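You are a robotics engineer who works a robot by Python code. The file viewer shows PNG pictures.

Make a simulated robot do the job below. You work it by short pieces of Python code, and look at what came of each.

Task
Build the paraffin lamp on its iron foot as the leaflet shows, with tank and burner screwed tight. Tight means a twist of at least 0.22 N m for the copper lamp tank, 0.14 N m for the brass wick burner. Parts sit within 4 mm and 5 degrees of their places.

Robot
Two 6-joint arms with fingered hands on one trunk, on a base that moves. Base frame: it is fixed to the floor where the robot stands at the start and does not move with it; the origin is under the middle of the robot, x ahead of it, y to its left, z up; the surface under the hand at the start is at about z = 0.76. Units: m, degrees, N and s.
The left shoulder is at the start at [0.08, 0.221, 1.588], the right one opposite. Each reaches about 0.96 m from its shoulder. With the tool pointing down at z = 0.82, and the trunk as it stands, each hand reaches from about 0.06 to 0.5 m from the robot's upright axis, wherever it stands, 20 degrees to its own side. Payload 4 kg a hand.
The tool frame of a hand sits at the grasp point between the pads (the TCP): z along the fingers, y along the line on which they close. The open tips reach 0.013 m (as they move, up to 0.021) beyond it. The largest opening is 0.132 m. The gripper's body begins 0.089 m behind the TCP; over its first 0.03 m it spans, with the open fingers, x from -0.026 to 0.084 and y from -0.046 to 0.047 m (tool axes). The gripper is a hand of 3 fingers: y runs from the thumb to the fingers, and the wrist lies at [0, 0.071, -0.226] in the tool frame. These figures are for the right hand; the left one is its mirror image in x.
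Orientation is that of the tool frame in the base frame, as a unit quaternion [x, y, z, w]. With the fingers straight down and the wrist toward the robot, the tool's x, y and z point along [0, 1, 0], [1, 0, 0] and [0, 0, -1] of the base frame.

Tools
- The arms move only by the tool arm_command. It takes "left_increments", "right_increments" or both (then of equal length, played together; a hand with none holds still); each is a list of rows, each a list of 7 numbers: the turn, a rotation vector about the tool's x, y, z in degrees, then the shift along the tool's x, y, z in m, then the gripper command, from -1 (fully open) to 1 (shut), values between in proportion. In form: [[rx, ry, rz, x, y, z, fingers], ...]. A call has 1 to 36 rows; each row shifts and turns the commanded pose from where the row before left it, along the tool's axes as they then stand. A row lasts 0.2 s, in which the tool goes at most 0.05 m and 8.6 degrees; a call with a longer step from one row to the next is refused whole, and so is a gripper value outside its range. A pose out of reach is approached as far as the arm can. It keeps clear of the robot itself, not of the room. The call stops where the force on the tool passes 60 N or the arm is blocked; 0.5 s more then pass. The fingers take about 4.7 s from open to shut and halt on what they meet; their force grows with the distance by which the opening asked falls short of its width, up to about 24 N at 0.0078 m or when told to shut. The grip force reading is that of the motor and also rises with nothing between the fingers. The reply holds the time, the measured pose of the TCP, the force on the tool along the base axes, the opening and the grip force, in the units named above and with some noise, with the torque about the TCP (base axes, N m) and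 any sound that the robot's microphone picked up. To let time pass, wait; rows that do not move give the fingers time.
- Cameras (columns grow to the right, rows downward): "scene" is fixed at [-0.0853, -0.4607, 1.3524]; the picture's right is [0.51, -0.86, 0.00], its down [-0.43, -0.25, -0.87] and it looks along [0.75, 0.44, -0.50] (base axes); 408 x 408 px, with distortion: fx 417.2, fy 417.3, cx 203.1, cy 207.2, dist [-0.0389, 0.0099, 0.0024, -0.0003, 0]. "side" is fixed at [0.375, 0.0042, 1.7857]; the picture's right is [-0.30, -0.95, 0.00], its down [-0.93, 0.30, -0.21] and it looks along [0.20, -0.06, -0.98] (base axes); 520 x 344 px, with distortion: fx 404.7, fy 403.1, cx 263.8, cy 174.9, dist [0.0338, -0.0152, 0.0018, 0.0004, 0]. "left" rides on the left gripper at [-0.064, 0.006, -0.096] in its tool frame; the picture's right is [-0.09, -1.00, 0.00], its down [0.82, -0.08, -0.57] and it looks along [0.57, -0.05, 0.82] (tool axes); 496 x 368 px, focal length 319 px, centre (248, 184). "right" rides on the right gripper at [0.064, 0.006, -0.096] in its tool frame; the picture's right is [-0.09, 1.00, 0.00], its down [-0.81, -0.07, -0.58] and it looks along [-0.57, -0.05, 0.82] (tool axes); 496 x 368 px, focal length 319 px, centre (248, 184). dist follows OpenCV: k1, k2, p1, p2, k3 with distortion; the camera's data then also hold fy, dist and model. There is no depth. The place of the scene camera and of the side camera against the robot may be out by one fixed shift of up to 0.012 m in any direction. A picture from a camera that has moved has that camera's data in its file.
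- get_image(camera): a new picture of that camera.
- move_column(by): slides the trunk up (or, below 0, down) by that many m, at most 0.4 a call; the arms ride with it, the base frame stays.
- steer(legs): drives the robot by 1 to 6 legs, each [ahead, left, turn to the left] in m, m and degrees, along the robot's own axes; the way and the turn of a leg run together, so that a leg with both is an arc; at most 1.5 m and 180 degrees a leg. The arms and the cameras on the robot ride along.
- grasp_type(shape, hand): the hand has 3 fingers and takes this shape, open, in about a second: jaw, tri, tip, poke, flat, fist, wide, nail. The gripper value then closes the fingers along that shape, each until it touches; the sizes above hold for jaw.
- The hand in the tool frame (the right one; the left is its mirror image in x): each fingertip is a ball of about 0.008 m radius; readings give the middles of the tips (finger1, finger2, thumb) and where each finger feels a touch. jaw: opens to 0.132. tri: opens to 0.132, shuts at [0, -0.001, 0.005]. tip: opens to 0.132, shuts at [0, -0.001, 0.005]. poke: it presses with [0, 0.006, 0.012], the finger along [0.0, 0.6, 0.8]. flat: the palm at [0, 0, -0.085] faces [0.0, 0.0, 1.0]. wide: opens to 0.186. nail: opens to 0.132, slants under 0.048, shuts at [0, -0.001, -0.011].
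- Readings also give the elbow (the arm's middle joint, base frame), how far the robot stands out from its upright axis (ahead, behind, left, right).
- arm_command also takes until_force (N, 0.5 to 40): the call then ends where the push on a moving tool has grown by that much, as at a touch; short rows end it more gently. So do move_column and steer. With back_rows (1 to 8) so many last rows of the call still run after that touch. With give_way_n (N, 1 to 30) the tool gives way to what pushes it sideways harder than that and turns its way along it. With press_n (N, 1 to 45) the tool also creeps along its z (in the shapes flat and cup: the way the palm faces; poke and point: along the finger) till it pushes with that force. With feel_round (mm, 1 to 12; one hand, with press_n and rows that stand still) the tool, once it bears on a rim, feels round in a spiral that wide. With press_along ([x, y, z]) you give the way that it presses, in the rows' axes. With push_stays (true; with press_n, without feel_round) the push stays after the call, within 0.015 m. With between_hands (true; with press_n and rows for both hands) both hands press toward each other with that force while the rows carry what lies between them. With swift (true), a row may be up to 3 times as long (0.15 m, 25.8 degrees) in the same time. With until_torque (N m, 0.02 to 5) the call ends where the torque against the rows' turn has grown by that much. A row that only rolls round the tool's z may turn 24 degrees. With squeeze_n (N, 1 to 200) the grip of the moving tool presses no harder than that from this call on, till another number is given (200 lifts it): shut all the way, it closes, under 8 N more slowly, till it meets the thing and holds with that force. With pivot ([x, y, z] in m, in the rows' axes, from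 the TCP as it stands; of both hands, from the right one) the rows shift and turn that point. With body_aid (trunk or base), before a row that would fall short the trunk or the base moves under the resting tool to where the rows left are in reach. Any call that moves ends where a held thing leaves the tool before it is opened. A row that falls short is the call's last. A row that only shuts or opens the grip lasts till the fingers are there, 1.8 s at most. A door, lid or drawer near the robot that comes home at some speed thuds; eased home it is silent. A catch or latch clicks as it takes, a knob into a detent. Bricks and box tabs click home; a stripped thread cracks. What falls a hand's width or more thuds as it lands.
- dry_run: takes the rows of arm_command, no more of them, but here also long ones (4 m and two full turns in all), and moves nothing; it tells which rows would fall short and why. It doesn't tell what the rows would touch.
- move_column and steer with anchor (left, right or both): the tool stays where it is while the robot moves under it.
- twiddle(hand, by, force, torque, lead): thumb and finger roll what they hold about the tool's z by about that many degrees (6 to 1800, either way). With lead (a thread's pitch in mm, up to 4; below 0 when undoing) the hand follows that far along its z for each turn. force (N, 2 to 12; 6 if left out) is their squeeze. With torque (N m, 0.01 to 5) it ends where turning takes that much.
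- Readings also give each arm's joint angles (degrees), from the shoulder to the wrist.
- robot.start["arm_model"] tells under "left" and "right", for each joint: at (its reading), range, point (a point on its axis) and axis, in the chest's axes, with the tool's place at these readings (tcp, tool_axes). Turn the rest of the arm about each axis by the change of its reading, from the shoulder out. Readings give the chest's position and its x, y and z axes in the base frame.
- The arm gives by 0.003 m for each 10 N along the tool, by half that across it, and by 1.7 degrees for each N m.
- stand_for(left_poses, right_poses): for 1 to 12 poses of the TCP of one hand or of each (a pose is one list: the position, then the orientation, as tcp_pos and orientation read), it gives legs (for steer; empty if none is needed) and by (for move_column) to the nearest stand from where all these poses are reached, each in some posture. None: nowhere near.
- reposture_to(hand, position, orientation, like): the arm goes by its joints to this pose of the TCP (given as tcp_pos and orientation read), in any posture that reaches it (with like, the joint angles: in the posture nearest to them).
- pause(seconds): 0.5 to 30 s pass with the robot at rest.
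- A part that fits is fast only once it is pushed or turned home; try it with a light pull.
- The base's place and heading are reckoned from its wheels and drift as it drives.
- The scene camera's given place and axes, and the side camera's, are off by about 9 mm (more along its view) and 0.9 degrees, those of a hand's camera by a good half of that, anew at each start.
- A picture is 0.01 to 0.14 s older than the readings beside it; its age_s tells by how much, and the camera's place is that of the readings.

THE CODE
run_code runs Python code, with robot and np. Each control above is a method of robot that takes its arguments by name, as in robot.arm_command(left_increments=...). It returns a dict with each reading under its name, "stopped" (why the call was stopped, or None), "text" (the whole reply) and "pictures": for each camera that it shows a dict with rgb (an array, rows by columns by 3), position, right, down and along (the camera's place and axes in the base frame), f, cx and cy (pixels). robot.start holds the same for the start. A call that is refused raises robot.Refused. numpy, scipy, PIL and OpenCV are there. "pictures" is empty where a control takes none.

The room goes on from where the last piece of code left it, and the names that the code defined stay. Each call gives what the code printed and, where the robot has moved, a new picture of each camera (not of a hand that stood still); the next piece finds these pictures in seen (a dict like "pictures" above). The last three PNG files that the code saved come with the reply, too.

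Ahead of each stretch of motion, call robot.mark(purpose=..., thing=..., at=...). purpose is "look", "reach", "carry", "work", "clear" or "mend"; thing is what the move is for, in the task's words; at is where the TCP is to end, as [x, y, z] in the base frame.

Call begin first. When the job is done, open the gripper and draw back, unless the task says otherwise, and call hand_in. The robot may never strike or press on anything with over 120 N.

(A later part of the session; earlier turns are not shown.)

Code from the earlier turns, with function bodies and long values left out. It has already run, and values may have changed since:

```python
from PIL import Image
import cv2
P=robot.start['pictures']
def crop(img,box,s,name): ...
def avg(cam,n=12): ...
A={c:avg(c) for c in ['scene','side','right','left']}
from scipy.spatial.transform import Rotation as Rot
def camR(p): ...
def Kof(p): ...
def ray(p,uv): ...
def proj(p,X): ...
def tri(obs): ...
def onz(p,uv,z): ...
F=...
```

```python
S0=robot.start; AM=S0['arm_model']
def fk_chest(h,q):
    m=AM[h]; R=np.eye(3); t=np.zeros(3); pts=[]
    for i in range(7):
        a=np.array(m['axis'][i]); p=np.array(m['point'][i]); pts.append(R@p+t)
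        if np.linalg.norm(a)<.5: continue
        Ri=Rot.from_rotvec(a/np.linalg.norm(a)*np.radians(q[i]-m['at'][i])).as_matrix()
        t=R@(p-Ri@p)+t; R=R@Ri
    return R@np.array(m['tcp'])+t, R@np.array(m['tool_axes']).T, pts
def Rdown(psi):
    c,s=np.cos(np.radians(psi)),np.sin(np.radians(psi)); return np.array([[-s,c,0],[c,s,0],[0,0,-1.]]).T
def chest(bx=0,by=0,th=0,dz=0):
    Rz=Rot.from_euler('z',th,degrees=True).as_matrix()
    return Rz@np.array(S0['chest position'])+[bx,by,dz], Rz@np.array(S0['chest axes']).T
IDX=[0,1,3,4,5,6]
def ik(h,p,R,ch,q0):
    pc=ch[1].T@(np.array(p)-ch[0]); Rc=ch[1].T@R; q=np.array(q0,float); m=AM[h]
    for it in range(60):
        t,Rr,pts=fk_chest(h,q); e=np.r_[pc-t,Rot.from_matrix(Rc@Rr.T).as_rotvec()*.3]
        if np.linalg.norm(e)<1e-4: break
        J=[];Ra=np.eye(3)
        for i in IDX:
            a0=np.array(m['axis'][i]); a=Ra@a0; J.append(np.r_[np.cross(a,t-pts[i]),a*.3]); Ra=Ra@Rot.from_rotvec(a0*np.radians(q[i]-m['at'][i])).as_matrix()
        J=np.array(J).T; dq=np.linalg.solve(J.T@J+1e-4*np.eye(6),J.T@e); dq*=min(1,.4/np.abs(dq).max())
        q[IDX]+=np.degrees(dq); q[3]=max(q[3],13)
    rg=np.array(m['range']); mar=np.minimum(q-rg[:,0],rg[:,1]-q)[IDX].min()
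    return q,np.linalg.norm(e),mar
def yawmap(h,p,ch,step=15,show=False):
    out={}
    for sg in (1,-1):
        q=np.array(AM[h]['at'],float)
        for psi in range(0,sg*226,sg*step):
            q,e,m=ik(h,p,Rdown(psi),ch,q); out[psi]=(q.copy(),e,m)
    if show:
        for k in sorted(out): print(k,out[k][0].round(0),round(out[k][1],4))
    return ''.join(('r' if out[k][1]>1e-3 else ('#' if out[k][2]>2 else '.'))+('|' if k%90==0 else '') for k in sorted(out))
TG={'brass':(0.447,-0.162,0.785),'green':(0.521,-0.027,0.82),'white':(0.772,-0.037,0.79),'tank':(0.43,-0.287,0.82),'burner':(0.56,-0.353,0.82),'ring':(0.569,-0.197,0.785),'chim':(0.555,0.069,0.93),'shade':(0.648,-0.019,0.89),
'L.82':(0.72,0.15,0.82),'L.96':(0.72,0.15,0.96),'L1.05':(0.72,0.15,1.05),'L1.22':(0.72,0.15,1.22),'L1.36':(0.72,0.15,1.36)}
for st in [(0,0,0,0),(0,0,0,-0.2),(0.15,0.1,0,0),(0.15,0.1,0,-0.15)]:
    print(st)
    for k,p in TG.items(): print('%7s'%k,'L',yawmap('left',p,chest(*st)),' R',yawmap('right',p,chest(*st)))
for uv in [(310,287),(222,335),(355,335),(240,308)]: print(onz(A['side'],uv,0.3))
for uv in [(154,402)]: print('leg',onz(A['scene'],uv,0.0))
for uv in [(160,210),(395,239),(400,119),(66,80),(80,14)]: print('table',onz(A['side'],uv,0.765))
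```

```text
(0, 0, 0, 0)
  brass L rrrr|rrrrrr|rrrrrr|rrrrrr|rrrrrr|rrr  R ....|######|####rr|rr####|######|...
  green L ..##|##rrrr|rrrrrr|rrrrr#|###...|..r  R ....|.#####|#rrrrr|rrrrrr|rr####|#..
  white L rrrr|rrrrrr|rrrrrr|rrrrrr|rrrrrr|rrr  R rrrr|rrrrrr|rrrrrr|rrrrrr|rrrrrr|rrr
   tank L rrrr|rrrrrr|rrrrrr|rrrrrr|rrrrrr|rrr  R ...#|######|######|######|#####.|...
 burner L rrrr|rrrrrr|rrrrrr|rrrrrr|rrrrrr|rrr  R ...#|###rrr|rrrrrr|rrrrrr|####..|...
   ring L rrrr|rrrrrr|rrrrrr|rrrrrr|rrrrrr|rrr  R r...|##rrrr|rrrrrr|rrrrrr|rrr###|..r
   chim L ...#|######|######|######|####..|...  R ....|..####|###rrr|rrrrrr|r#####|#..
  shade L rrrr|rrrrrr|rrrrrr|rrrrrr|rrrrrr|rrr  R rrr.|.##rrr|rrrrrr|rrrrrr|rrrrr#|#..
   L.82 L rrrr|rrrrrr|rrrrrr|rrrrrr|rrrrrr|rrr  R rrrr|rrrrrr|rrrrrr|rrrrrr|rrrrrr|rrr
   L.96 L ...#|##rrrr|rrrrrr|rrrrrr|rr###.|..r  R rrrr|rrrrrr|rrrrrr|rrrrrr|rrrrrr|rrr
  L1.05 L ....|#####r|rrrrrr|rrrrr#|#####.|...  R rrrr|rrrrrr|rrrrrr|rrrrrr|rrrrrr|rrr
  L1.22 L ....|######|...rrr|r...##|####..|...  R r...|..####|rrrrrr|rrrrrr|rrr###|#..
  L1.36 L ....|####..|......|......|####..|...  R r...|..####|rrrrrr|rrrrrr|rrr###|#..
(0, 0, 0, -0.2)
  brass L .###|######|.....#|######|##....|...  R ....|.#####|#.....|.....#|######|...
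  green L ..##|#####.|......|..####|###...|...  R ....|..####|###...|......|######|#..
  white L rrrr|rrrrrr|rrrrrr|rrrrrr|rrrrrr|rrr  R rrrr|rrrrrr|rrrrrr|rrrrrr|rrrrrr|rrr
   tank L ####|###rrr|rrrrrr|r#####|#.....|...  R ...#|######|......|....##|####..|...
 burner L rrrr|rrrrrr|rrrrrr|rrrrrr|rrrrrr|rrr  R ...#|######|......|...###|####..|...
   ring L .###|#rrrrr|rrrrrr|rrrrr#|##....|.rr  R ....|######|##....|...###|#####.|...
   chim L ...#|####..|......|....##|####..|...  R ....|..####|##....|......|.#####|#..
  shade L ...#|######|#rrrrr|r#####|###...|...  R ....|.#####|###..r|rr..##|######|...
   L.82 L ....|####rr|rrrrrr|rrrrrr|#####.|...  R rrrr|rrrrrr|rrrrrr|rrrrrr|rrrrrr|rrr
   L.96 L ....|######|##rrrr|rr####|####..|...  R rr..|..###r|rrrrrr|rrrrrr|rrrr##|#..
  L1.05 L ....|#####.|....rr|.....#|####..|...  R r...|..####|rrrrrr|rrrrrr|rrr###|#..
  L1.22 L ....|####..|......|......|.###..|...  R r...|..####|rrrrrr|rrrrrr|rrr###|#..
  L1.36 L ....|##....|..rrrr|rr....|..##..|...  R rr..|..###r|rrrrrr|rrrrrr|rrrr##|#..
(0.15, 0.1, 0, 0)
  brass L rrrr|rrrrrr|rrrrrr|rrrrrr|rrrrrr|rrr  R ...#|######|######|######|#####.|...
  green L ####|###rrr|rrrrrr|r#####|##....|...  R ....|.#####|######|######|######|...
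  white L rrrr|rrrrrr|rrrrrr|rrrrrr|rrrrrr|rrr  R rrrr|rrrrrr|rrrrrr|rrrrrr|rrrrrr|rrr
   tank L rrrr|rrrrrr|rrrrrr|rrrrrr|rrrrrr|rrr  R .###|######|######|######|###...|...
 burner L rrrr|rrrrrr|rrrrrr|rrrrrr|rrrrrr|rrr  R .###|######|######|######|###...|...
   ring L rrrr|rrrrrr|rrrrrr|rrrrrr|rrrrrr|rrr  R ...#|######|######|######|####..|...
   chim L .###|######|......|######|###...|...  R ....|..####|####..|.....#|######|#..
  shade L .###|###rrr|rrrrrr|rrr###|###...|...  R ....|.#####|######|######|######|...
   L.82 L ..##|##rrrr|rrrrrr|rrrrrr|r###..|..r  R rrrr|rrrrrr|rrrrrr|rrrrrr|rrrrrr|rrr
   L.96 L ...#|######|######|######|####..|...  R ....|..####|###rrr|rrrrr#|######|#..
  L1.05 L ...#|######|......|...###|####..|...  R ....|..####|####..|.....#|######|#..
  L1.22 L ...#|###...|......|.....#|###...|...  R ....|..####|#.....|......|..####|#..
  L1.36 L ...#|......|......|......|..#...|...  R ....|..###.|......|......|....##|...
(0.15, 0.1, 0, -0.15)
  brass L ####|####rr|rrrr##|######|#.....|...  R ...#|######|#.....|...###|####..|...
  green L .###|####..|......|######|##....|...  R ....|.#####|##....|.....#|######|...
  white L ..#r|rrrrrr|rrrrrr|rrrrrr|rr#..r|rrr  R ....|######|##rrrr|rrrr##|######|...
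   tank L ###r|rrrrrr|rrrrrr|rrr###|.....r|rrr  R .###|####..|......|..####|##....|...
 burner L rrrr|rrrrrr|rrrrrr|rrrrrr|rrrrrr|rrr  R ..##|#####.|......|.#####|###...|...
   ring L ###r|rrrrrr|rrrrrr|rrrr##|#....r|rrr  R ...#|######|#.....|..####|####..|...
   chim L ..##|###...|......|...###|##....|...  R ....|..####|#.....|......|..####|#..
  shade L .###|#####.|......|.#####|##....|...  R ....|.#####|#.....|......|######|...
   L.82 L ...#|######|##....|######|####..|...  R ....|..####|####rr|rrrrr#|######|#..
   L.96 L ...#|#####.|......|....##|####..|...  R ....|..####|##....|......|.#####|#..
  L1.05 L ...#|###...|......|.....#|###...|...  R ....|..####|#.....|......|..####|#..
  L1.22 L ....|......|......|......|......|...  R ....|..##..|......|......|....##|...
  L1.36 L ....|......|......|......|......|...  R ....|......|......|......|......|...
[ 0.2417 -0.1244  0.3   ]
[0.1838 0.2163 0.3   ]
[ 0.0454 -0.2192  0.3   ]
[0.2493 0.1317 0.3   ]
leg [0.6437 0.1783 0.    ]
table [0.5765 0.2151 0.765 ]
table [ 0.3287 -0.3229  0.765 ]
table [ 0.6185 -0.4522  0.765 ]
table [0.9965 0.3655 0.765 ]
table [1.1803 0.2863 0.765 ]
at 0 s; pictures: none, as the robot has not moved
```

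```python
from scipy.spatial.transform import Slerp
from scipy.interpolate import PchipInterpolator
LAST=dict(S0)
def meas(h,r=None):
    r=r or LAST; return np.array(r[h+'_tcp_pos'],float),Rot.from_quat(r[h+'_orientation']).as_matrix()
CMD={h:list(meas(h))+[-1.0] for h in ('left','right')}
def gv(w): return float(np.clip(1-2*w/0.132,-1,1))
def yawof(R): return np.degrees(np.arctan2(R[1,1],R[0,1]))
def curve(h,wps):
    p0,R0,g0=CMD[h]; Ps=[p0];Rs=[R0];Gs=[g0]
    for w in wps:
        Ps.append(np.array(w[0],float)); R=w[1] if len(w)>1 and w[1] is not None else Rs[-1]
        Rs.append(Rdown(R) if np.isscalar(R) else R); Gs.append(w[2] if len(w)>2 and w[2] is not None else Gs[-1])
    s=[0]
    for i in range(1,len(Ps)):
        s.append(s[-1]+max(np.linalg.norm(Ps[i]-Ps[i-1])/0.04,np.degrees(Rot.from_matrix(Rs[i-1].T@Rs[i]).magnitude())/8,1e-3)**.75)
    s=np.array(s)/s[-1]; fp=PchipInterpolator(s,np.array(Ps)); fr=Slerp(s,Rot.from_matrix(np.array(Rs)))
    return lambda u:(fp(u),fr(np.clip(u,0,1)).as_matrix(),float(np.interp(u,s,Gs)))
def ease(n):
    t=(np.arange(n)+.5); v=np.minimum(1,np.minimum(t,n-t)/2.0); return np.cumsum(v)/v.sum()
def torows(h,poses):
    p,R,_=CMD[h]; rows=[]
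    for q,Q,g in poses:
        rows.append([float(x) for x in np.r_[np.degrees(Rot.from_matrix(R.T@Q).as_rotvec()),R.T@(q-p),g]]); p,R=q,Q
    return rows
def plan(step=0.04,n0=2,**hands):
    cs={h:curve(h,w) for h,w in hands.items()}
    for n in range(n0,37):
        ps={h:[c(u) for u in ease(n)] for h,c in cs.items()}; rows={h:torows(h,ps[h]) for h in ps}
        if all(np.linalg.norm(r[:3])<8.4 and np.linalg.norm(r[3:6])<=step for h in rows for r in rows[h]): return ps,rows
    raise ValueError('too long')
def show(r,hs=('right',)):
    for h in hs:
        p,R=meas(h,r); print(h,'pos',p,'yaw %.1f'%yawof(R),'z',R[:,2],'w',r[h+'_width'],'grip',r[h+'_grip_force'],'F',r[h+'_ft_force'],'M',r[h+'_moment'])
    ex={k:v for k,v in r.items() if k not in S0}
    print('t',r['clock'],'stopped',r['stopped'],ex)
def run(pl,quiet=False,**kw):
    global LAST
    ps,rows=pl
    r=robot.arm_command(**{h+'_increments':rows[h] for h in rows},**kw); LAST=r
    for h in ps:
        CMD[h]=list(ps[h][-1])
        if r['stopped'] or 'press_n' in kw or 'give_way_n' in kw: CMD[h][:2]=meas(h,r)
    if not quiet: show(r,list(ps))
    return r
def dry(pl):
    print(robot.dry_run(**{h+'_increments':pl[1][h] for h in pl[1]})['text'])
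def chnow(): return np.array(LAST['chest position']),np.array(LAST['chest axes']).T
def chk(pl,ch=None,every=3):
    for h,ps in pl[0].items():
        q=LAST[h+'_joint angles']
        for i,(p,R,g) in enumerate(ps):
            q,e,m=ik(h,p,R,ch or chnow(),q)
            if i%every==0 or i==len(ps)-1 or e>1e-3 or m<2: print(h,i,p,q.round(0),round(e,4),round(m,1))
LAMP=np.array([0.721,0.151])
az=np.radians(-58); f=np.array([np.cos(az),np.sin(az),0]); up=np.array([0,0,1.]); pit=np.radians(42)
zt=f*np.cos(pit)-up*np.sin(pit); xt=f*np.sin(pit)+up*np.cos(pit); RLP=np.array([xt,np.cross(zt,xt),zt]).T
PLP=np.r_[LAMP,1.08]-0.23*f; print(PLP)
pl=plan(right=[((0.447,-0.162,0.875),120,gv(0.08))],left=[(PLP,RLP,-1)])
print(len(pl[1]['left'])); chk(pl); dry(pl)
q=S0['left_joint angles']
for t in (0,.5,1): q,e,m=ik('left',PLP,RLP,chest(.19*t,.125*t),q); print(q.round(0),e,m)
for st in [(0.19,0.125,0,0),(0.19,0.125,0,-0.12)]:
    print(st)
    for k,p in TG.items(): print('%7s'%k,' R',yawmap('right',p,chest(*st)))
```

```text
[0.5991 0.3461 1.08  ]
20
right 0 [ 0.574  -0.3568  0.9722] [  13.   36.    0.   42.  -11. -116.  -16.] 0.0 -1.2
right 1 [ 0.5686 -0.3485  0.9681] [  12.   34.    0.   45.  -13. -116.  -21.] 0.0 -1.2
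right 2 [ 0.5615 -0.3376  0.9626] [  10.   31.    0.   48.  -17. -116.  -26.] 0.0 -0.9
right 3 [ 0.5543 -0.3266  0.9572] [   9.   29.    0.   52.  -20. -115.  -31.] 0.0 -0.2
right 4 [ 0.5472 -0.3156  0.9517] [   7.   26.    0.   55.  -23. -114.  -37.] 0.0 1.0
right 6 [ 0.5329 -0.2937  0.9407] [   3.   22.    0.   60.  -28. -111.  -46.] 0.0 4.3
right 9 [ 0.5114 -0.2607  0.9243] [  -3.   15.    0.   67.  -34. -104.  -59.] 0.0 11.4
right 12 [ 0.4899 -0.2278  0.9079] [ -8.   9.   0.  73. -38. -95. -70.] 0.0 20.1
right 15 [ 0.4685 -0.1949  0.8914] [-14.   3.   0.  77. -40. -85. -80.] 0.0 30.1
right 18 [ 0.4488 -0.1647  0.8764] [-19.  -1.   0.  79. -41. -75. -89.] 0.0 40.0
right 19 [ 0.447 -0.162  0.875] [-20.  -2.   0.  79. -41. -74. -90.] 0.0 40.9
left 0 [0.5974 0.2218 0.9773] [  -0.   37.    0.   41.   -2. -117.   -2.] 0.0 -2.2
left 1 [0.5975 0.2271 0.9817] [  -1.   34.    0.   48.   -6. -118.   -8.] 0.0 -3.1
left 2 [0.5976 0.2341 0.9875] [  -1.   30.    0.   57.  -11. -118.  -16.] 0.0 -2.8
left 3 [0.5977 0.2411 0.9932] [  -1.   26.    0.   64.  -16. -116.  -24.] 0.0 -1.2
left 4 [0.5978 0.2481 0.999 ] [  -1.   22.    0.   70.  -21. -113.  -32.] 0.0 1.7
left 6 [0.598  0.2621 1.0106] [   0.   16.    0.   81.  -26. -105.  -47.] 0.0 10.5
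left 9 [0.5983 0.2831 1.028 ] [  5.   8.   0.  93. -27. -86. -68.] 0.0 28.9
left 12 [0.5985 0.3041 1.0453] [ 13.   3.   0.  98. -15. -65. -94.] 0.0 48.6
left 15 [0.5988 0.3251 1.0627] [  23.    3.    0.   97.   11.  -52. -131.] 0.0001 40.6
left 18 [0.5991 0.3443 1.0786] [  31.    8.    0.   90.   41.  -55. -170.] 0.0 2.3
left 19 [0.5991 0.3461 1.08  ] [  32.    8.    0.   90.   44.  -55. -173.] 0.0 -0.8
left hand would fall short: row 2, 3, 4, 5 (row 2: joint 5 at its end (1 is at the shoulder); short by 0.008 m and 6.0 degrees; another posture of the arm reaches the last pose; with body_aid the robot looks for a place from which the rows are in reach)
left fingertips at the last pose, as now bent (base frame): [[0.536, 0.312, 1.066], [0.544, 0.298, 1.083], [0.666, 0.384, 1.075]]
right fingertips at the last pose, as now bent (base frame): [[0.401, -0.103, 0.869], [0.422, -0.091, 0.868], [0.486, -0.226, 0.869]]
[  32.    8.    0.   90.   44.  -55. -173.] 4.975486050876888e-05 -0.7936325700734699
[  31.   -9.    0.  109.   42.  -56. -171.] 2.07539871648896e-06 1.138826328514341
[  30.  -27.    0.  122.   44.  -53. -173.] 2.289998373092264e-06 -1.339522006394816
(0.19, 0.125, 0, 0)
  brass  R ..##|######|######|######|####..|...
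  green  R ....|.#####|######|######|######|...
  white  R rrrr|#rrrrr|rrrrrr|rrrrrr|rrrrr#|.rr
   tank  R ####|######|######|######|##....|...
 burner  R .###|######|######|######|##....|...
   ring  R ..##|######|######|######|####..|...
   chim  R ....|..####|####..|.....#|######|#..
  shade  R ....|.#####|####..|..####|######|...
   L.82  R rr..|..###r|rrrrrr|rrrrrr|rrrr##|#..
   L.96  R ....|..####|######|#.####|######|#..
  L1.05  R ....|..####|###...|......|######|#..
  L1.22  R ....|..####|......|......|..####|#..
  L1.36  R ....|......|......|......|......|...
(0.19, 0.125, 0, -0.12)
  brass  R ..##|######|#.....|.#####|####..|...
  green  R ....|.#####|##....|.....#|######|...
  white  R ....|######|###rrr|rrr###|######|...
   tank  R ####|####..|......|######|##....|...
 burner  R .###|#####.|......|######|##....|...
   ring  R ...#|######|#.....|.#####|####..|...
   chim  R ....|..####|##....|......|.#####|#..
  shade  R ....|.#####|#.....|.....#|######|...
   L.82  R ....|..####|######|######|######|#..
   L.96  R ....|..####|##....|......|.#####|#..
  L1.05  R ....|..####|#.....|......|..####|#..
  L1.22  R ....|..##..|......|......|.....#|...
  L1.36  R ....|......|......|......|......|...
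at 0 s; pictures: scene, side
```

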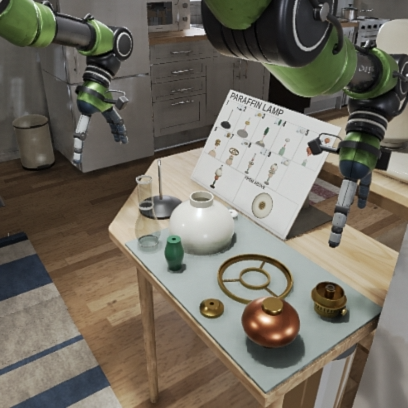

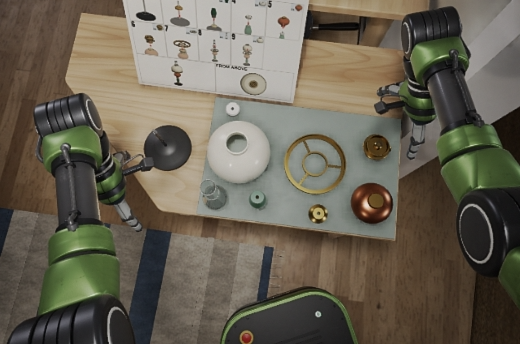

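```python
def lpark(azd,pitd,roll,d=0.23,z=1.06):
    az=np.radians(azd); f=np.array([np.cos(az),np.sin(az),0]); pit=np.radians(pitd)
    zt=f*np.cos(pit)-up*np.sin(pit); xt=f*np.sin(pit)+up*np.cos(pit); R=np.array([xt,np.cross(zt,xt),zt]).T
    R=R@Rot.from_rotvec(np.array([.57,0,.82])*np.radians(roll)).as_matrix()
    return np.r_[LAMP,z]-d*f,R
for azd in (-50,-60):
  for roll in (-30,-15,0,15,30):
    p,R=lpark(azd,45,roll); q=np.array([23,3,0,97,11,-52,-131.])
    q,e,m=ik('left',p,R,chest(),q); q2,e2,m2=ik('left',p,R,chest(.155,.1),q); print(azd,roll,p,q.round(0),round(m),q2.round(0),round(m2))
for st in [(0.155,0.1,0,0),(0.155,0.1,0,-0.07),(0.155,0.1,0,-0.14)]:
    print(st)
    for k,p in TG.items(): print('%7s'%k,' R',yawmap('right',p,chest(*st)))
```

```text
-50 -30 [0.5732 0.3272 1.06  ] [  30.   11.    0.   86.   27.  -72. -141.] 31 [  28.  -17.    0.  116.   26.  -73. -138.] 31
-50 -15 [0.5732 0.3272 1.06  ] [  29.    6.    0.   93.   28.  -61. -150.] 22 [  26.  -23.    0.  120.   26.  -59. -148.] 24
-50 0 [0.5732 0.3272 1.06  ] [  29.    0.    0.   97.   33.  -49. -162.] 10 [  25.  -28.    0.  121.   31.  -43. -161.] 11
-50 15 [0.5732 0.3272 1.06  ] [  28.   -5.    0.   99.   44.  -36. -182.] -10 [  23.  -33.    0.  120.   46.  -28. -184.] -12
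-50 30 [0.5732 0.3272 1.06  ] [  28.   -8.    0.   97.   70.  -28. -215.] -43 [  22.  -36.    0.  116.   87.  -20. -233.] -61
-60 -30 [0.606  0.3502 1.06  ] [  31.   23.    0.   71.   31.  -73. -153.] 19 [  29.   -6.    0.  107.   30.  -79. -148.] 24
-60 -15 [0.606  0.3502 1.06  ] [  31.   16.    0.   79.   35.  -64. -163.] 9 [  29.  -12.    0.  112.   34.  -67. -159.] 13
-60 0 [0.606  0.3502 1.06  ] [  31.   10.    0.   85.   43.  -55. -176.] -4 [  30.  -18.    0.  114.   42.  -55. -174.] -2
-60 15 [0.606  0.3502 1.06  ] [  32.    6.    0.   87.   56.  -46. -196.] -24 [  31.  -23.    0.  114.   57.  -44. -197.] -25
-60 30 [0.606  0.3502 1.06  ] [  33.    2.    0.   86.   77.  -41. -224.] -52 [  32.  -26.    0.  111.   80.  -41. -228.] -56
(0.155, 0.1, 0, 0)
  brass  R ...#|######|######|######|#####.|...
  green  R ....|.#####|######|######|######|...
  white  R rrrr|rrrrrr|rrrrrr|rrrrrr|rrrrrr|rrr
   tank  R .###|######|######|######|###...|...
 burner  R .###|######|######|######|###...|...
   ring  R ...#|######|######|######|####..|...
   chim  R ....|..####|####..|.....#|######|#..
  shade  R ....|.#####|######|######|######|...
   L.82  R rrrr|rrrrrr|rrrrrr|rrrrrr|rrrrrr|rrr
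   L.96  R ....|..####|####rr|rrrrr#|######|#..
  L1.05  R ....|..####|###...|.....#|######|#..
  L1.22  R ....|..####|#.....|......|..####|#..
  L1.36  R ....|..###.|......|......|....##|...
(0.155, 0.1, 0, -0.07)
  brass  R ...#|######|####..|######|#####.|...
  green  R ....|.#####|####..|....##|######|...
  white  R ....|####rr|rrrrrr|rrrrrr|rr####|...
   tank  R .###|######|......|######|###...|...
 burner  R .###|######|##...#|######|###...|...
   ring  R ...#|######|######|######|####..|...
   chim  R ....|..####|###...|......|######|#..
  shade  R ....|.#####|###...|....##|######|...
   L.82  R ....|..####|#rrrrr|rrrrrr|rr####|#..
   L.96  R ....|..####|####..|.....#|######|#..
  L1.05  R ....|..####|##....|......|.#####|#..
  L1.22  R ....|..####|......|......|...###|#..
  L1.36  R ....|......|......|......|......|...
(0.155, 0.1, 0, -0.14)
  brass  R ...#|######|#.....|...###|####..|...
  green  R ....|.#####|##....|.....#|######|...
  white  R ....|######|##rrrr|rrrr##|######|...
   tank  R .###|####..|......|.#####|##....|...
 burner  R ..##|#####.|......|.#####|###...|...
   ring  R ...#|######|#.....|..####|####..|...
   chim  R ....|..####|##....|......|.#####|#..
  shade  R ....|.#####|#.....|......|######|...
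   L.82  R ....|..####|####rr|rrrrr#|######|#..
   L.96  R ....|..####|##....|......|######|#..
  L1.05  R ....|..####|#.....|......|..####|#..
  L1.22  R ....|..###.|......|......|....##|...
  L1.36  R ....|......|......|......|......|...
at 0 s; pictures: none, as the robot has not moved
```

```python
PLP,RLP=lpark(-50,45,-5)
sl=Slerp([0,1],Rot.from_matrix([CMD['left'][1],RLP]))
def minmar(pl,ch=None):
    out=[]
    for h,ps in pl[0].items():
        q=LAST[h+'_joint angles'];mm=999;ee=0
        for p,R,g in ps:
            q,e,m=ik(h,p,R,ch or chnow(),q); mm=min(mm,m);ee=max(ee,e)
        out.append((h,len(ps),round(mm,1),round(ee,4),q.round(0)))
    return out
for w in [(0.60,0.24,0.98),(0.61,0.24,0.985),(0.60,0.23,0.985),(0.605,0.225,0.99)]:
    pl=plan(left=[(w,sl(.25).as_matrix()),(PLP,RLP,-1)]); print(w,minmar(pl))
for w in [(0.55,-0.32,0.94),(0.555,-0.31,0.945)]:
    pl=plan(right=[(w,30),((0.447,-0.162,0.875),120,gv(0.08))]); print(w,minmar(pl))
```

```text
(0.6, 0.24, 0.98) [('left', 21, np.float64(-1.8), np.float64(0.0001), array([  29.,    2.,    0.,   96.,   30.,  -53., -157.]))]
(0.61, 0.24, 0.985) [('left', 21, np.float64(-1.5), np.float64(0.0001), array([  29.,    2.,    0.,   96.,   30.,  -53., -157.]))]
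(0.6, 0.23, 0.985) [('left', 21, np.float64(-1.9), np.float64(0.0001), array([  29.,    2.,    0.,   96.,   30.,  -53., -157.]))]
(0.605, 0.225, 0.99) [('left', 21, np.float64(-1.9), np.float64(0.0001), array([  29.,    2.,    0.,   96.,   30.,  -53., -157.]))]
(0.55, -0.32, 0.94) [('right', 18, np.float64(-0.8), np.float64(0.0001), array([-20.,  -2.,   0.,  79., -41., -74., -90.]))]
(0.555, -0.31, 0.945) [('right', 18, np.float64(-0.9), np.float64(0.0001), array([-20.,  -2.,   0.,  79., -41., -74., -90.]))]
at 0 s; pictures: none, as the robot has not moved
```

```python
def tilt(R,rx=0,ry=0): return R@Rot.from_rotvec(np.radians([rx,ry,0])).as_matrix()
for rx in (-8,8):
    pl=plan(left=[((0.592,0.245,0.99),tilt(sl(.22).as_matrix(),rx)),(PLP,RLP,-1)]); print(rx,minmar(pl))
    pl=plan(right=[((0.55,-0.315,0.945),tilt(Rdown(28),rx/2)),((0.447,-0.162,0.875),120,gv(0.08))]); print(rx,minmar(pl))
```

```text
-8 [('left', 21, np.float64(-2.5), np.float64(0.0001), array([  29.,    2.,    0.,   96.,   30.,  -53., -157.]))]
-8 [('right', 18, np.float64(-1.0), np.float64(0.0), array([-20.,  -2.,   0.,  79., -41., -74., -90.]))]
8 [('left', 21, np.float64(-3.3), np.float64(0.0001), array([  29.,    2.,    0.,   96.,   30.,  -53., -157.]))]
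8 [('right', 18, np.float64(-0.9), np.float64(0.0001), array([-20.,  -2.,   0.,  79., -41., -74., -90.]))]
at 0 s; pictures: none, as the robot has not moved
```

```python
def fkw(h,q,ch=None):
    ch=ch or chnow(); t,R,pts=fk_chest(h,q); Rw=ch[1]@R; U,_,Vt=np.linalg.svd(Rw)
    return ch[0]+ch[1]@t,U@Vt,[ch[0]+ch[1]@p for p in pts]
q0=np.array(S0['left_joint angles']); q1,_,_=ik('left',PLP,RLP,chnow(),[29,2,0,96,30,-53,-157.])
wl=[fkw('left',q0+(q1-q0)*t)[:2] for t in (.2,.45,.7)]+[(PLP,RLP,-1)]
for w in wl: print(w[0],w[1][:,2])
plL=plan(left=wl); print(minmar(plL)); dry(plL)
plR=plan(right=[((0.447,-0.162,0.875),120,gv(0.08))]); dry(plR)
```

```text
[0.6345 0.2097 0.9649] [ 0.2533 -0.4044 -0.8788]
[0.641  0.2154 0.9966] [ 0.3686 -0.7028 -0.6084]
[0.6129 0.2498 1.0287] [ 0.3338 -0.7832 -0.5246]
[0.5732 0.3272 1.06  ] [ 0.4167 -0.5739 -0.705 ]
[('left', 23, np.float64(-0.8), np.float64(0.0), array([  29.,    2.,    0.,   96.,   30.,  -53., -157.]))]
every row is in reach
left fingertips at the last pose, as now bent (base frame): [[0.515, 0.283, 1.052], [0.527, 0.271, 1.069], [0.633, 0.375, 1.048]]
every row is in reach
right fingertips at the last pose, as now bent (base frame): [[0.401, -0.103, 0.869], [0.422, -0.091, 0.869], [0.486, -0.226, 0.87]]
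at 0 s; pictures: scene, side
```

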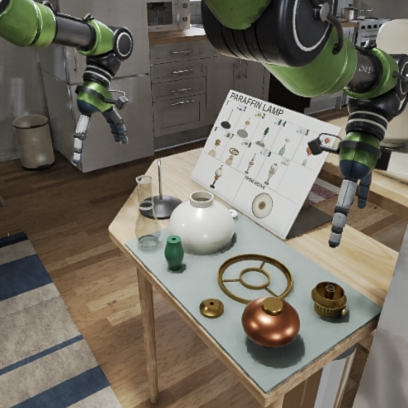

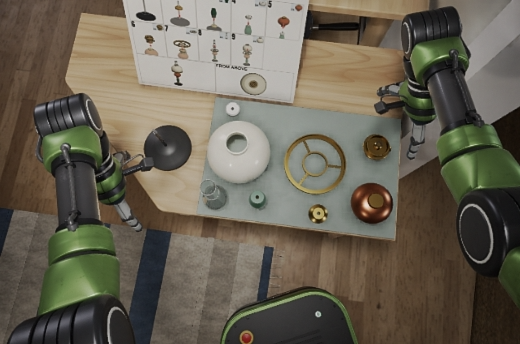

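```python
for w,t in [((0.612,0.245,0.985),.18),((0.615,0.25,0.99),.18),((0.61,0.24,0.98),.15),((0.62,0.25,0.99),.2)]:
    plL=plan(left=[(w,sl(t).as_matrix()),(PLP,RLP,-1)]); print(w,minmar(plL)); dry(plL)
```

```text
(0.612, 0.245, 0.985) [('left', 21, np.float64(-1.5), np.float64(0.0001), array([  29.,    2.,    0.,   96.,   30.,  -53., -157.]))]
every row is in reach
left fingertips at the last pose, as now bent (base frame): [[0.515, 0.283, 1.052], [0.527, 0.271, 1.069], [0.633, 0.375, 1.048]]
(0.615, 0.25, 0.99) [('left', 21, np.float64(-1.6), np.float64(0.0001), array([  29.,    2.,    0.,   96.,   30.,  -53., -157.]))]
every row is in reach
left fingertips at the last pose, as now bent (base frame): [[0.515, 0.283, 1.052], [0.527, 0.271, 1.069], [0.633, 0.375, 1.048]]
(0.61, 0.24, 0.98) [('left', 21, np.float64(-1.5), np.float64(0.0001), array([  29.,    2.,    0.,   96.,   30.,  -53., -157.]))]
every row is in reach
left fingertips at the last pose, as now bent (base frame): [[0.515, 0.283, 1.053], [0.527, 0.271, 1.069], [0.633, 0.375, 1.048]]
(0.62, 0.25, 0.99) [('left', 21, np.float64(-1.5), np.float64(0.0001), array([  29.,    2.,    0.,   96.,   30.,  -53., -157.]))]
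every row is in reach
left fingertips at the last pose, as now bent (base frame): [[0.515, 0.283, 1.052], [0.527, 0.271, 1.069], [0.633, 0.375, 1.048]]
at 0 s; pictures: scene, side
```

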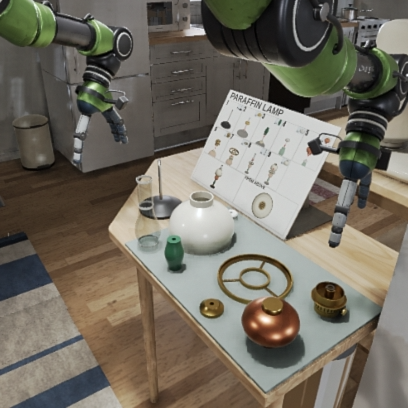

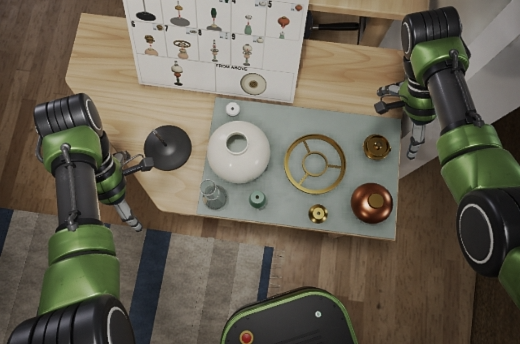

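```python
def avg(cam,n=8):
    ps=[robot.get_image(camera=cam)['pictures'][cam] for i in range(n)]
    p=dict(ps[-1]); p['f32']=np.mean([x['rgb'] for x in ps],0); p['rgb']=np.clip(p['f32']+.5,0,255).astype(np.uint8)
    p['sd']=np.std([x['position'] for x in ps],0)
    for k in ('position','right','down','along'): p[k]=np.mean([x[k] for x in ps],0)
    return p
SN={0:dict(A,r=S0)}
def snap(cams=('scene','side','right','left')):
    k=max(SN)+1; SN[k]={c:avg(c) for c in cams}; SN[k]['r']={a:b for a,b in LAST.items() if a!='pictures'}; print('snap',k); return SN[k]
robot.mark(purpose='look',thing="iron foot's rod",at=[float(x) for x in PLP])
r=run(plan(left=[((0.612,0.245,0.985),sl(.18).as_matrix()),(PLP,RLP,-1)]))
robot.mark(purpose='reach',thing='brass collar',at=[0.447,-0.162,0.785])
r=run(plR); print(r['text'])
s=snap(); print(s['right']['sd'],s['left']['sd'])
crop(s['right']['rgb'],(0,0,496,368),3,'a.png');crop(s['left']['rgb'],(0,0,496,368),3,'b.png')
```

```text
left pos [0.5763 0.3281 1.0581] yaw -139.1 z [ 0.4149 -0.5736 -0.7063] w 0.1319 grip 0.0 F [-0.7, 0.8, 0.6] M [0.0, 0.03, -0.01]
t 5.6 stopped None {"left joints allow a turn about the tool's z of": [10.0, -110.0]}
right pos [ 0.4491 -0.1615  0.8737] yaw 120.0 z [-0.0033 -0.003  -1.    ] w 0.081 grip 0.0 F [-0.3, -0.2, 0.0] M [0.01, -0.03, 0.01]
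t 10.2 stopped None {"right joints allow a turn about the tool's z of": [280.0, -60.0]}
clock: 10.2
left_tcp_pos: [0.5762, 0.3282, 1.0579]
left_orientation: [0.847, -0.368, 0.329, 0.196]
left_ft_force: [-0.8, -0.9, -0.7]
left_moment: [-0.01, -0.01, 0.03]
left_width: 0.1319
left_grip_force: 0.1
left_shape: jaw
left_fingertips: [[-0.0129, 0.074, 0.0057], [0.0122, 0.0738, 0.0051], [0.0002, -0.0751, 0.0035]]
left_joint angles: [29.2, 3.6, 0.0, 92.9, 31.2, -52.2, -158.5]
left_elbow: [0.1322, 0.2501, 1.2159]
right_tcp_pos: [0.4491, -0.1615, 0.8737]
right_orientation: [-0.259, 0.966, -0.001, -0.002]
right_ft_force: [-0.3, -0.2, 0.0]
right_moment: [0.01, -0.03, 0.01]
right_width: 0.081
right_grip_force: 0.0
right_shape: jaw
right_fingertips: [[0.0116, 0.0472, 0.0065], [-0.0119, 0.0482, 0.0065], [0.0007, -0.049, 0.0037]]
right_joint angles: [-20.8, 0.1, 0.0, 76.6, -41.6, -74.5, -88.6]
right_elbow: [0.1188, -0.2063, 1.2117]
right joints allow a turn about the tool's z of: [280.0, -60.0]
trunk travel left (down, up): [-0.84, 0.0]
robot x, y, heading: [0.0026, -0.0009, -0.1]
stands out: [0.649, 0.291, 0.47, 0.324]
chest position: [-0.0078, -0.0105, 1.5881]
chest axes: [[1.0, 0.0, 0.0048], [0.0, 1.0, 0.0061], [-0.0048, -0.0061, 1.0]]
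snap 1
[0. 0. 0.] [0. 0. 0.]
at 10 s; pictures: scene, right, left, side, a.png, b.png
```

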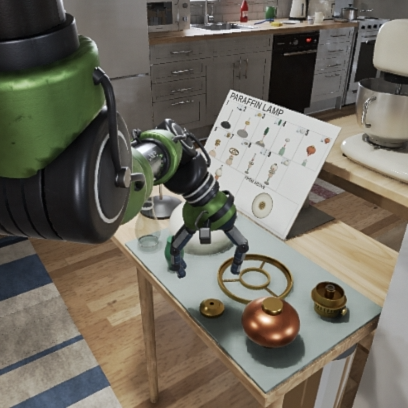

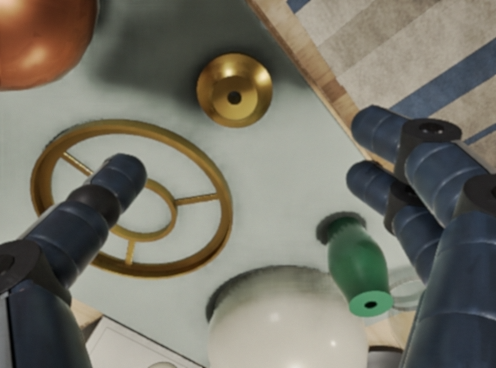

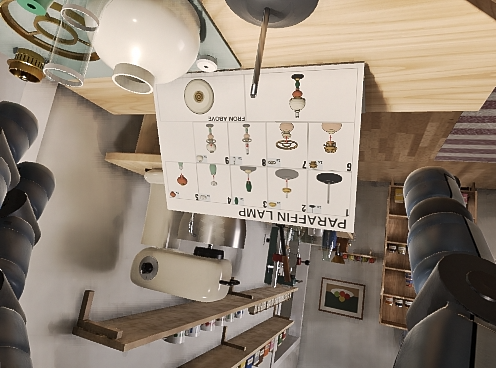

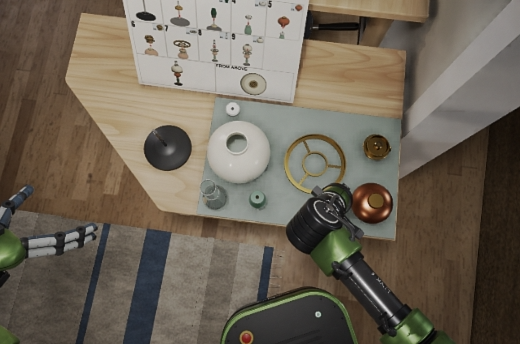

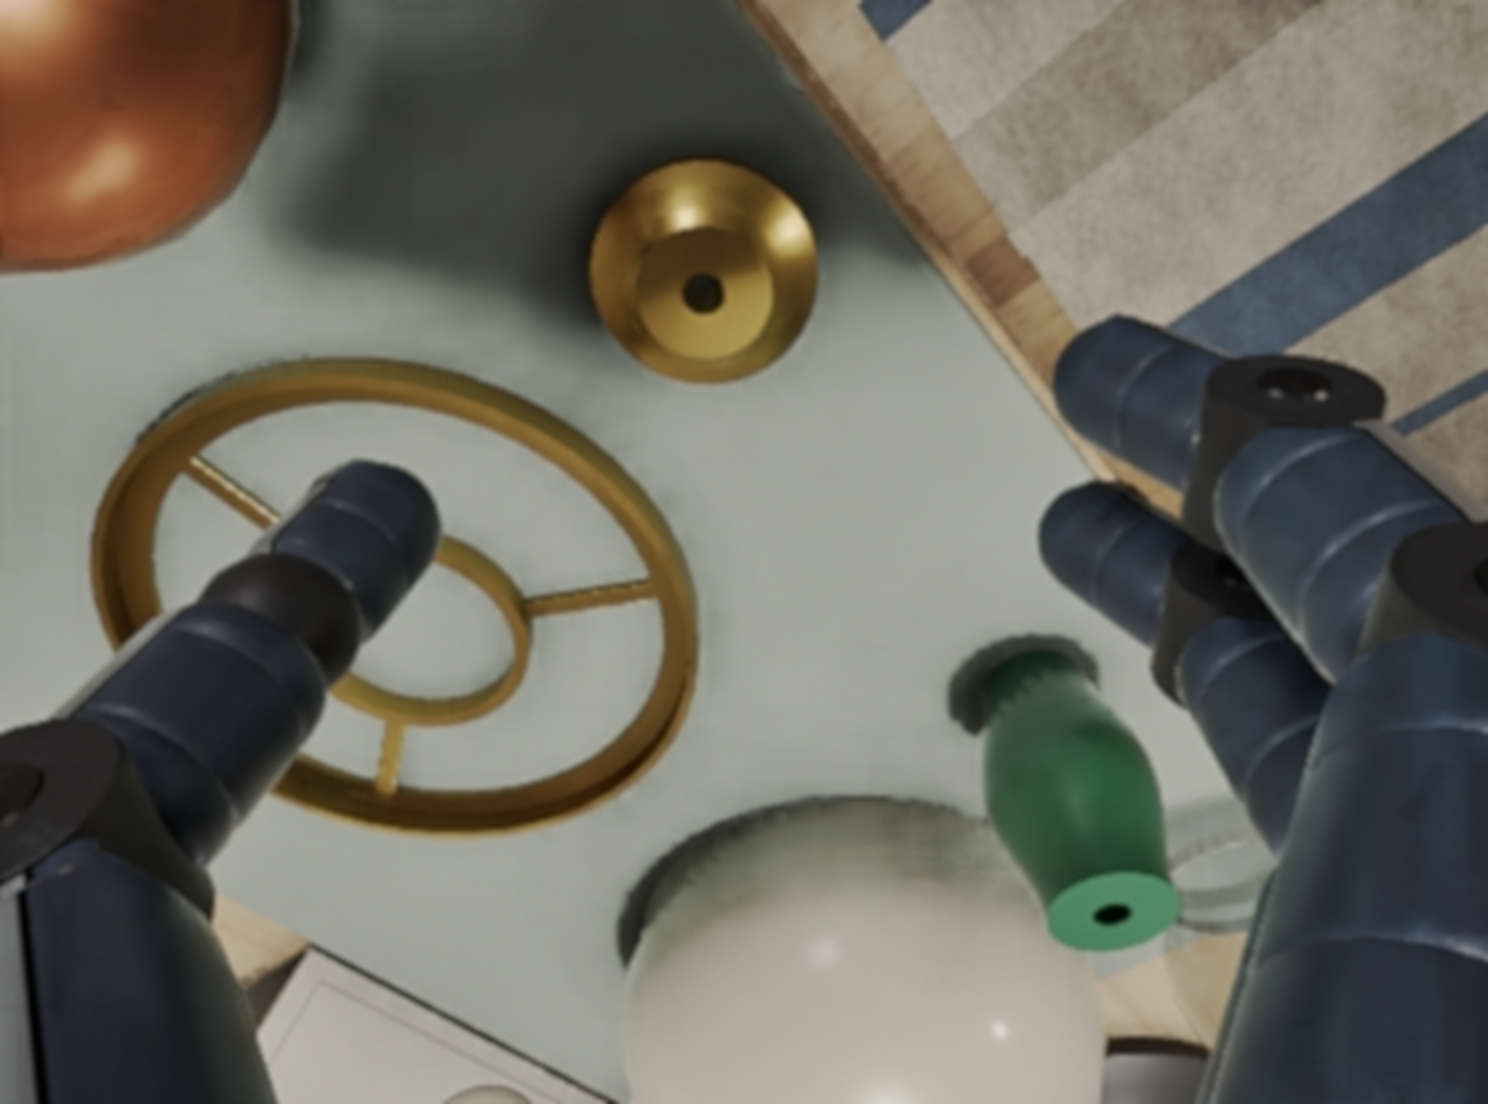

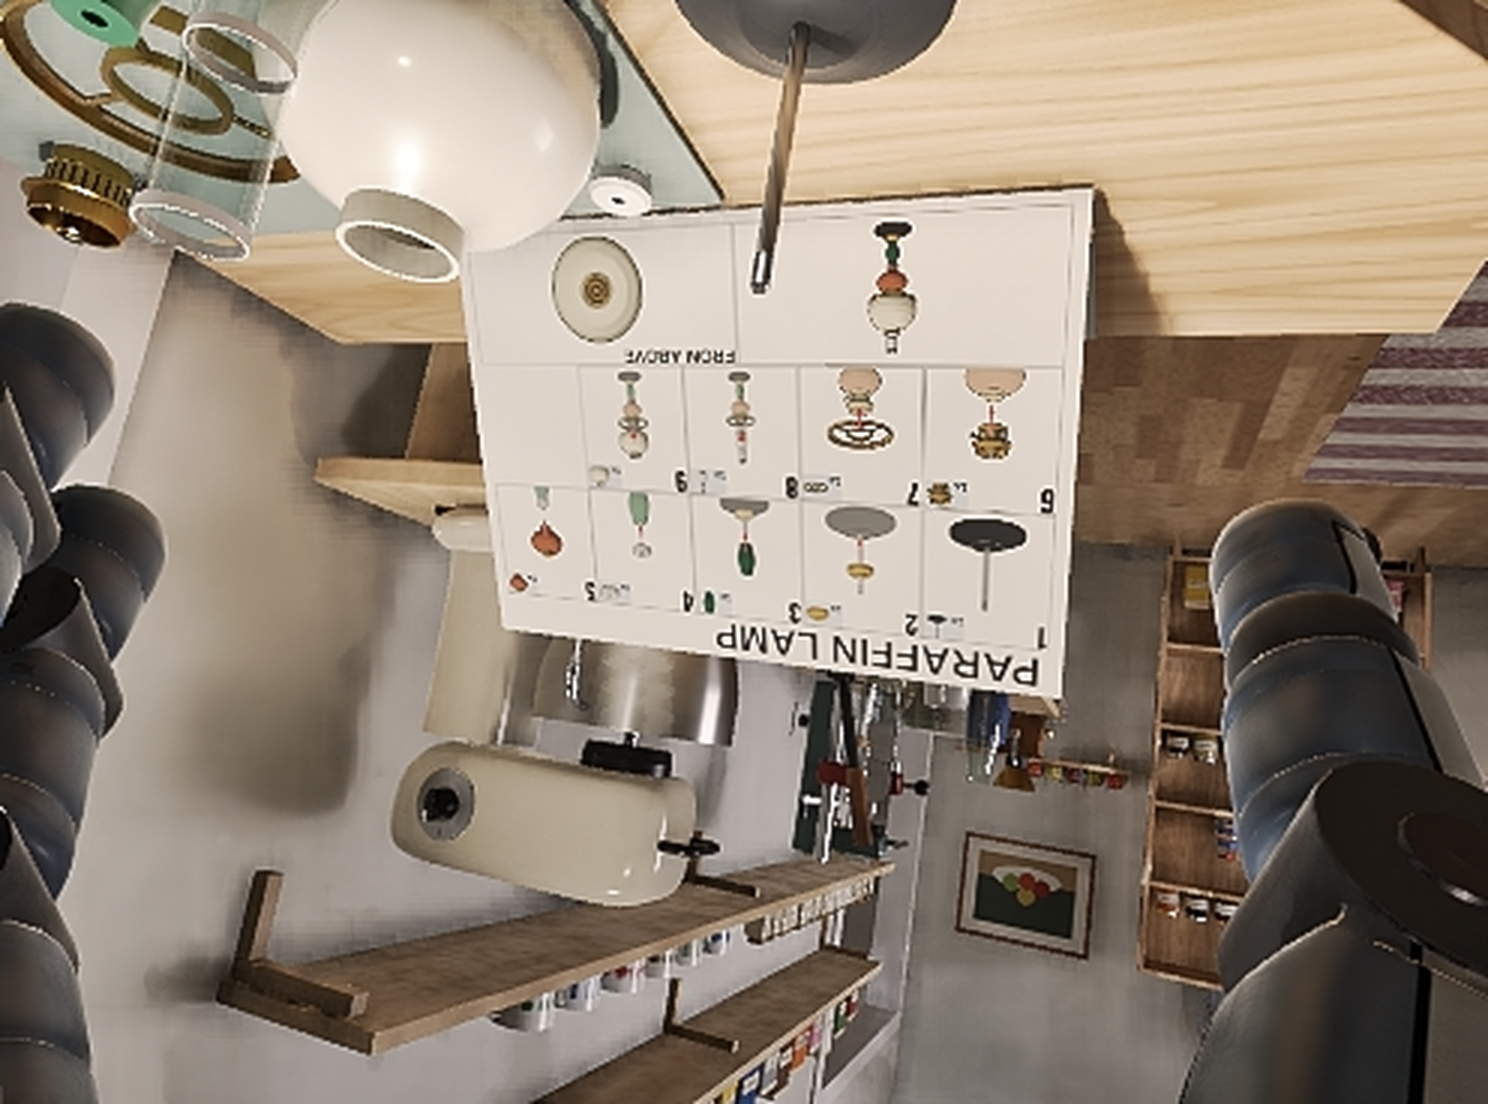

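```python
L1=SN[1]['left']['rgb']
def cropr(img,box,s,name):
    im=Image.fromarray(img).crop(box); im=im.resize((int(im.width*s),int(im.height*s)),Image.BICUBIC).rotate(180); im.save(name)
cropr(L1,(160,60,370,215),7,'a.png')
cropr(L1,(165,155,305,205),11,'b.png')
cropr(L1,(180,0,300,105),10,'c.png')
```

```text
at 10 s; pictures: a.png, b.png, c.png
```

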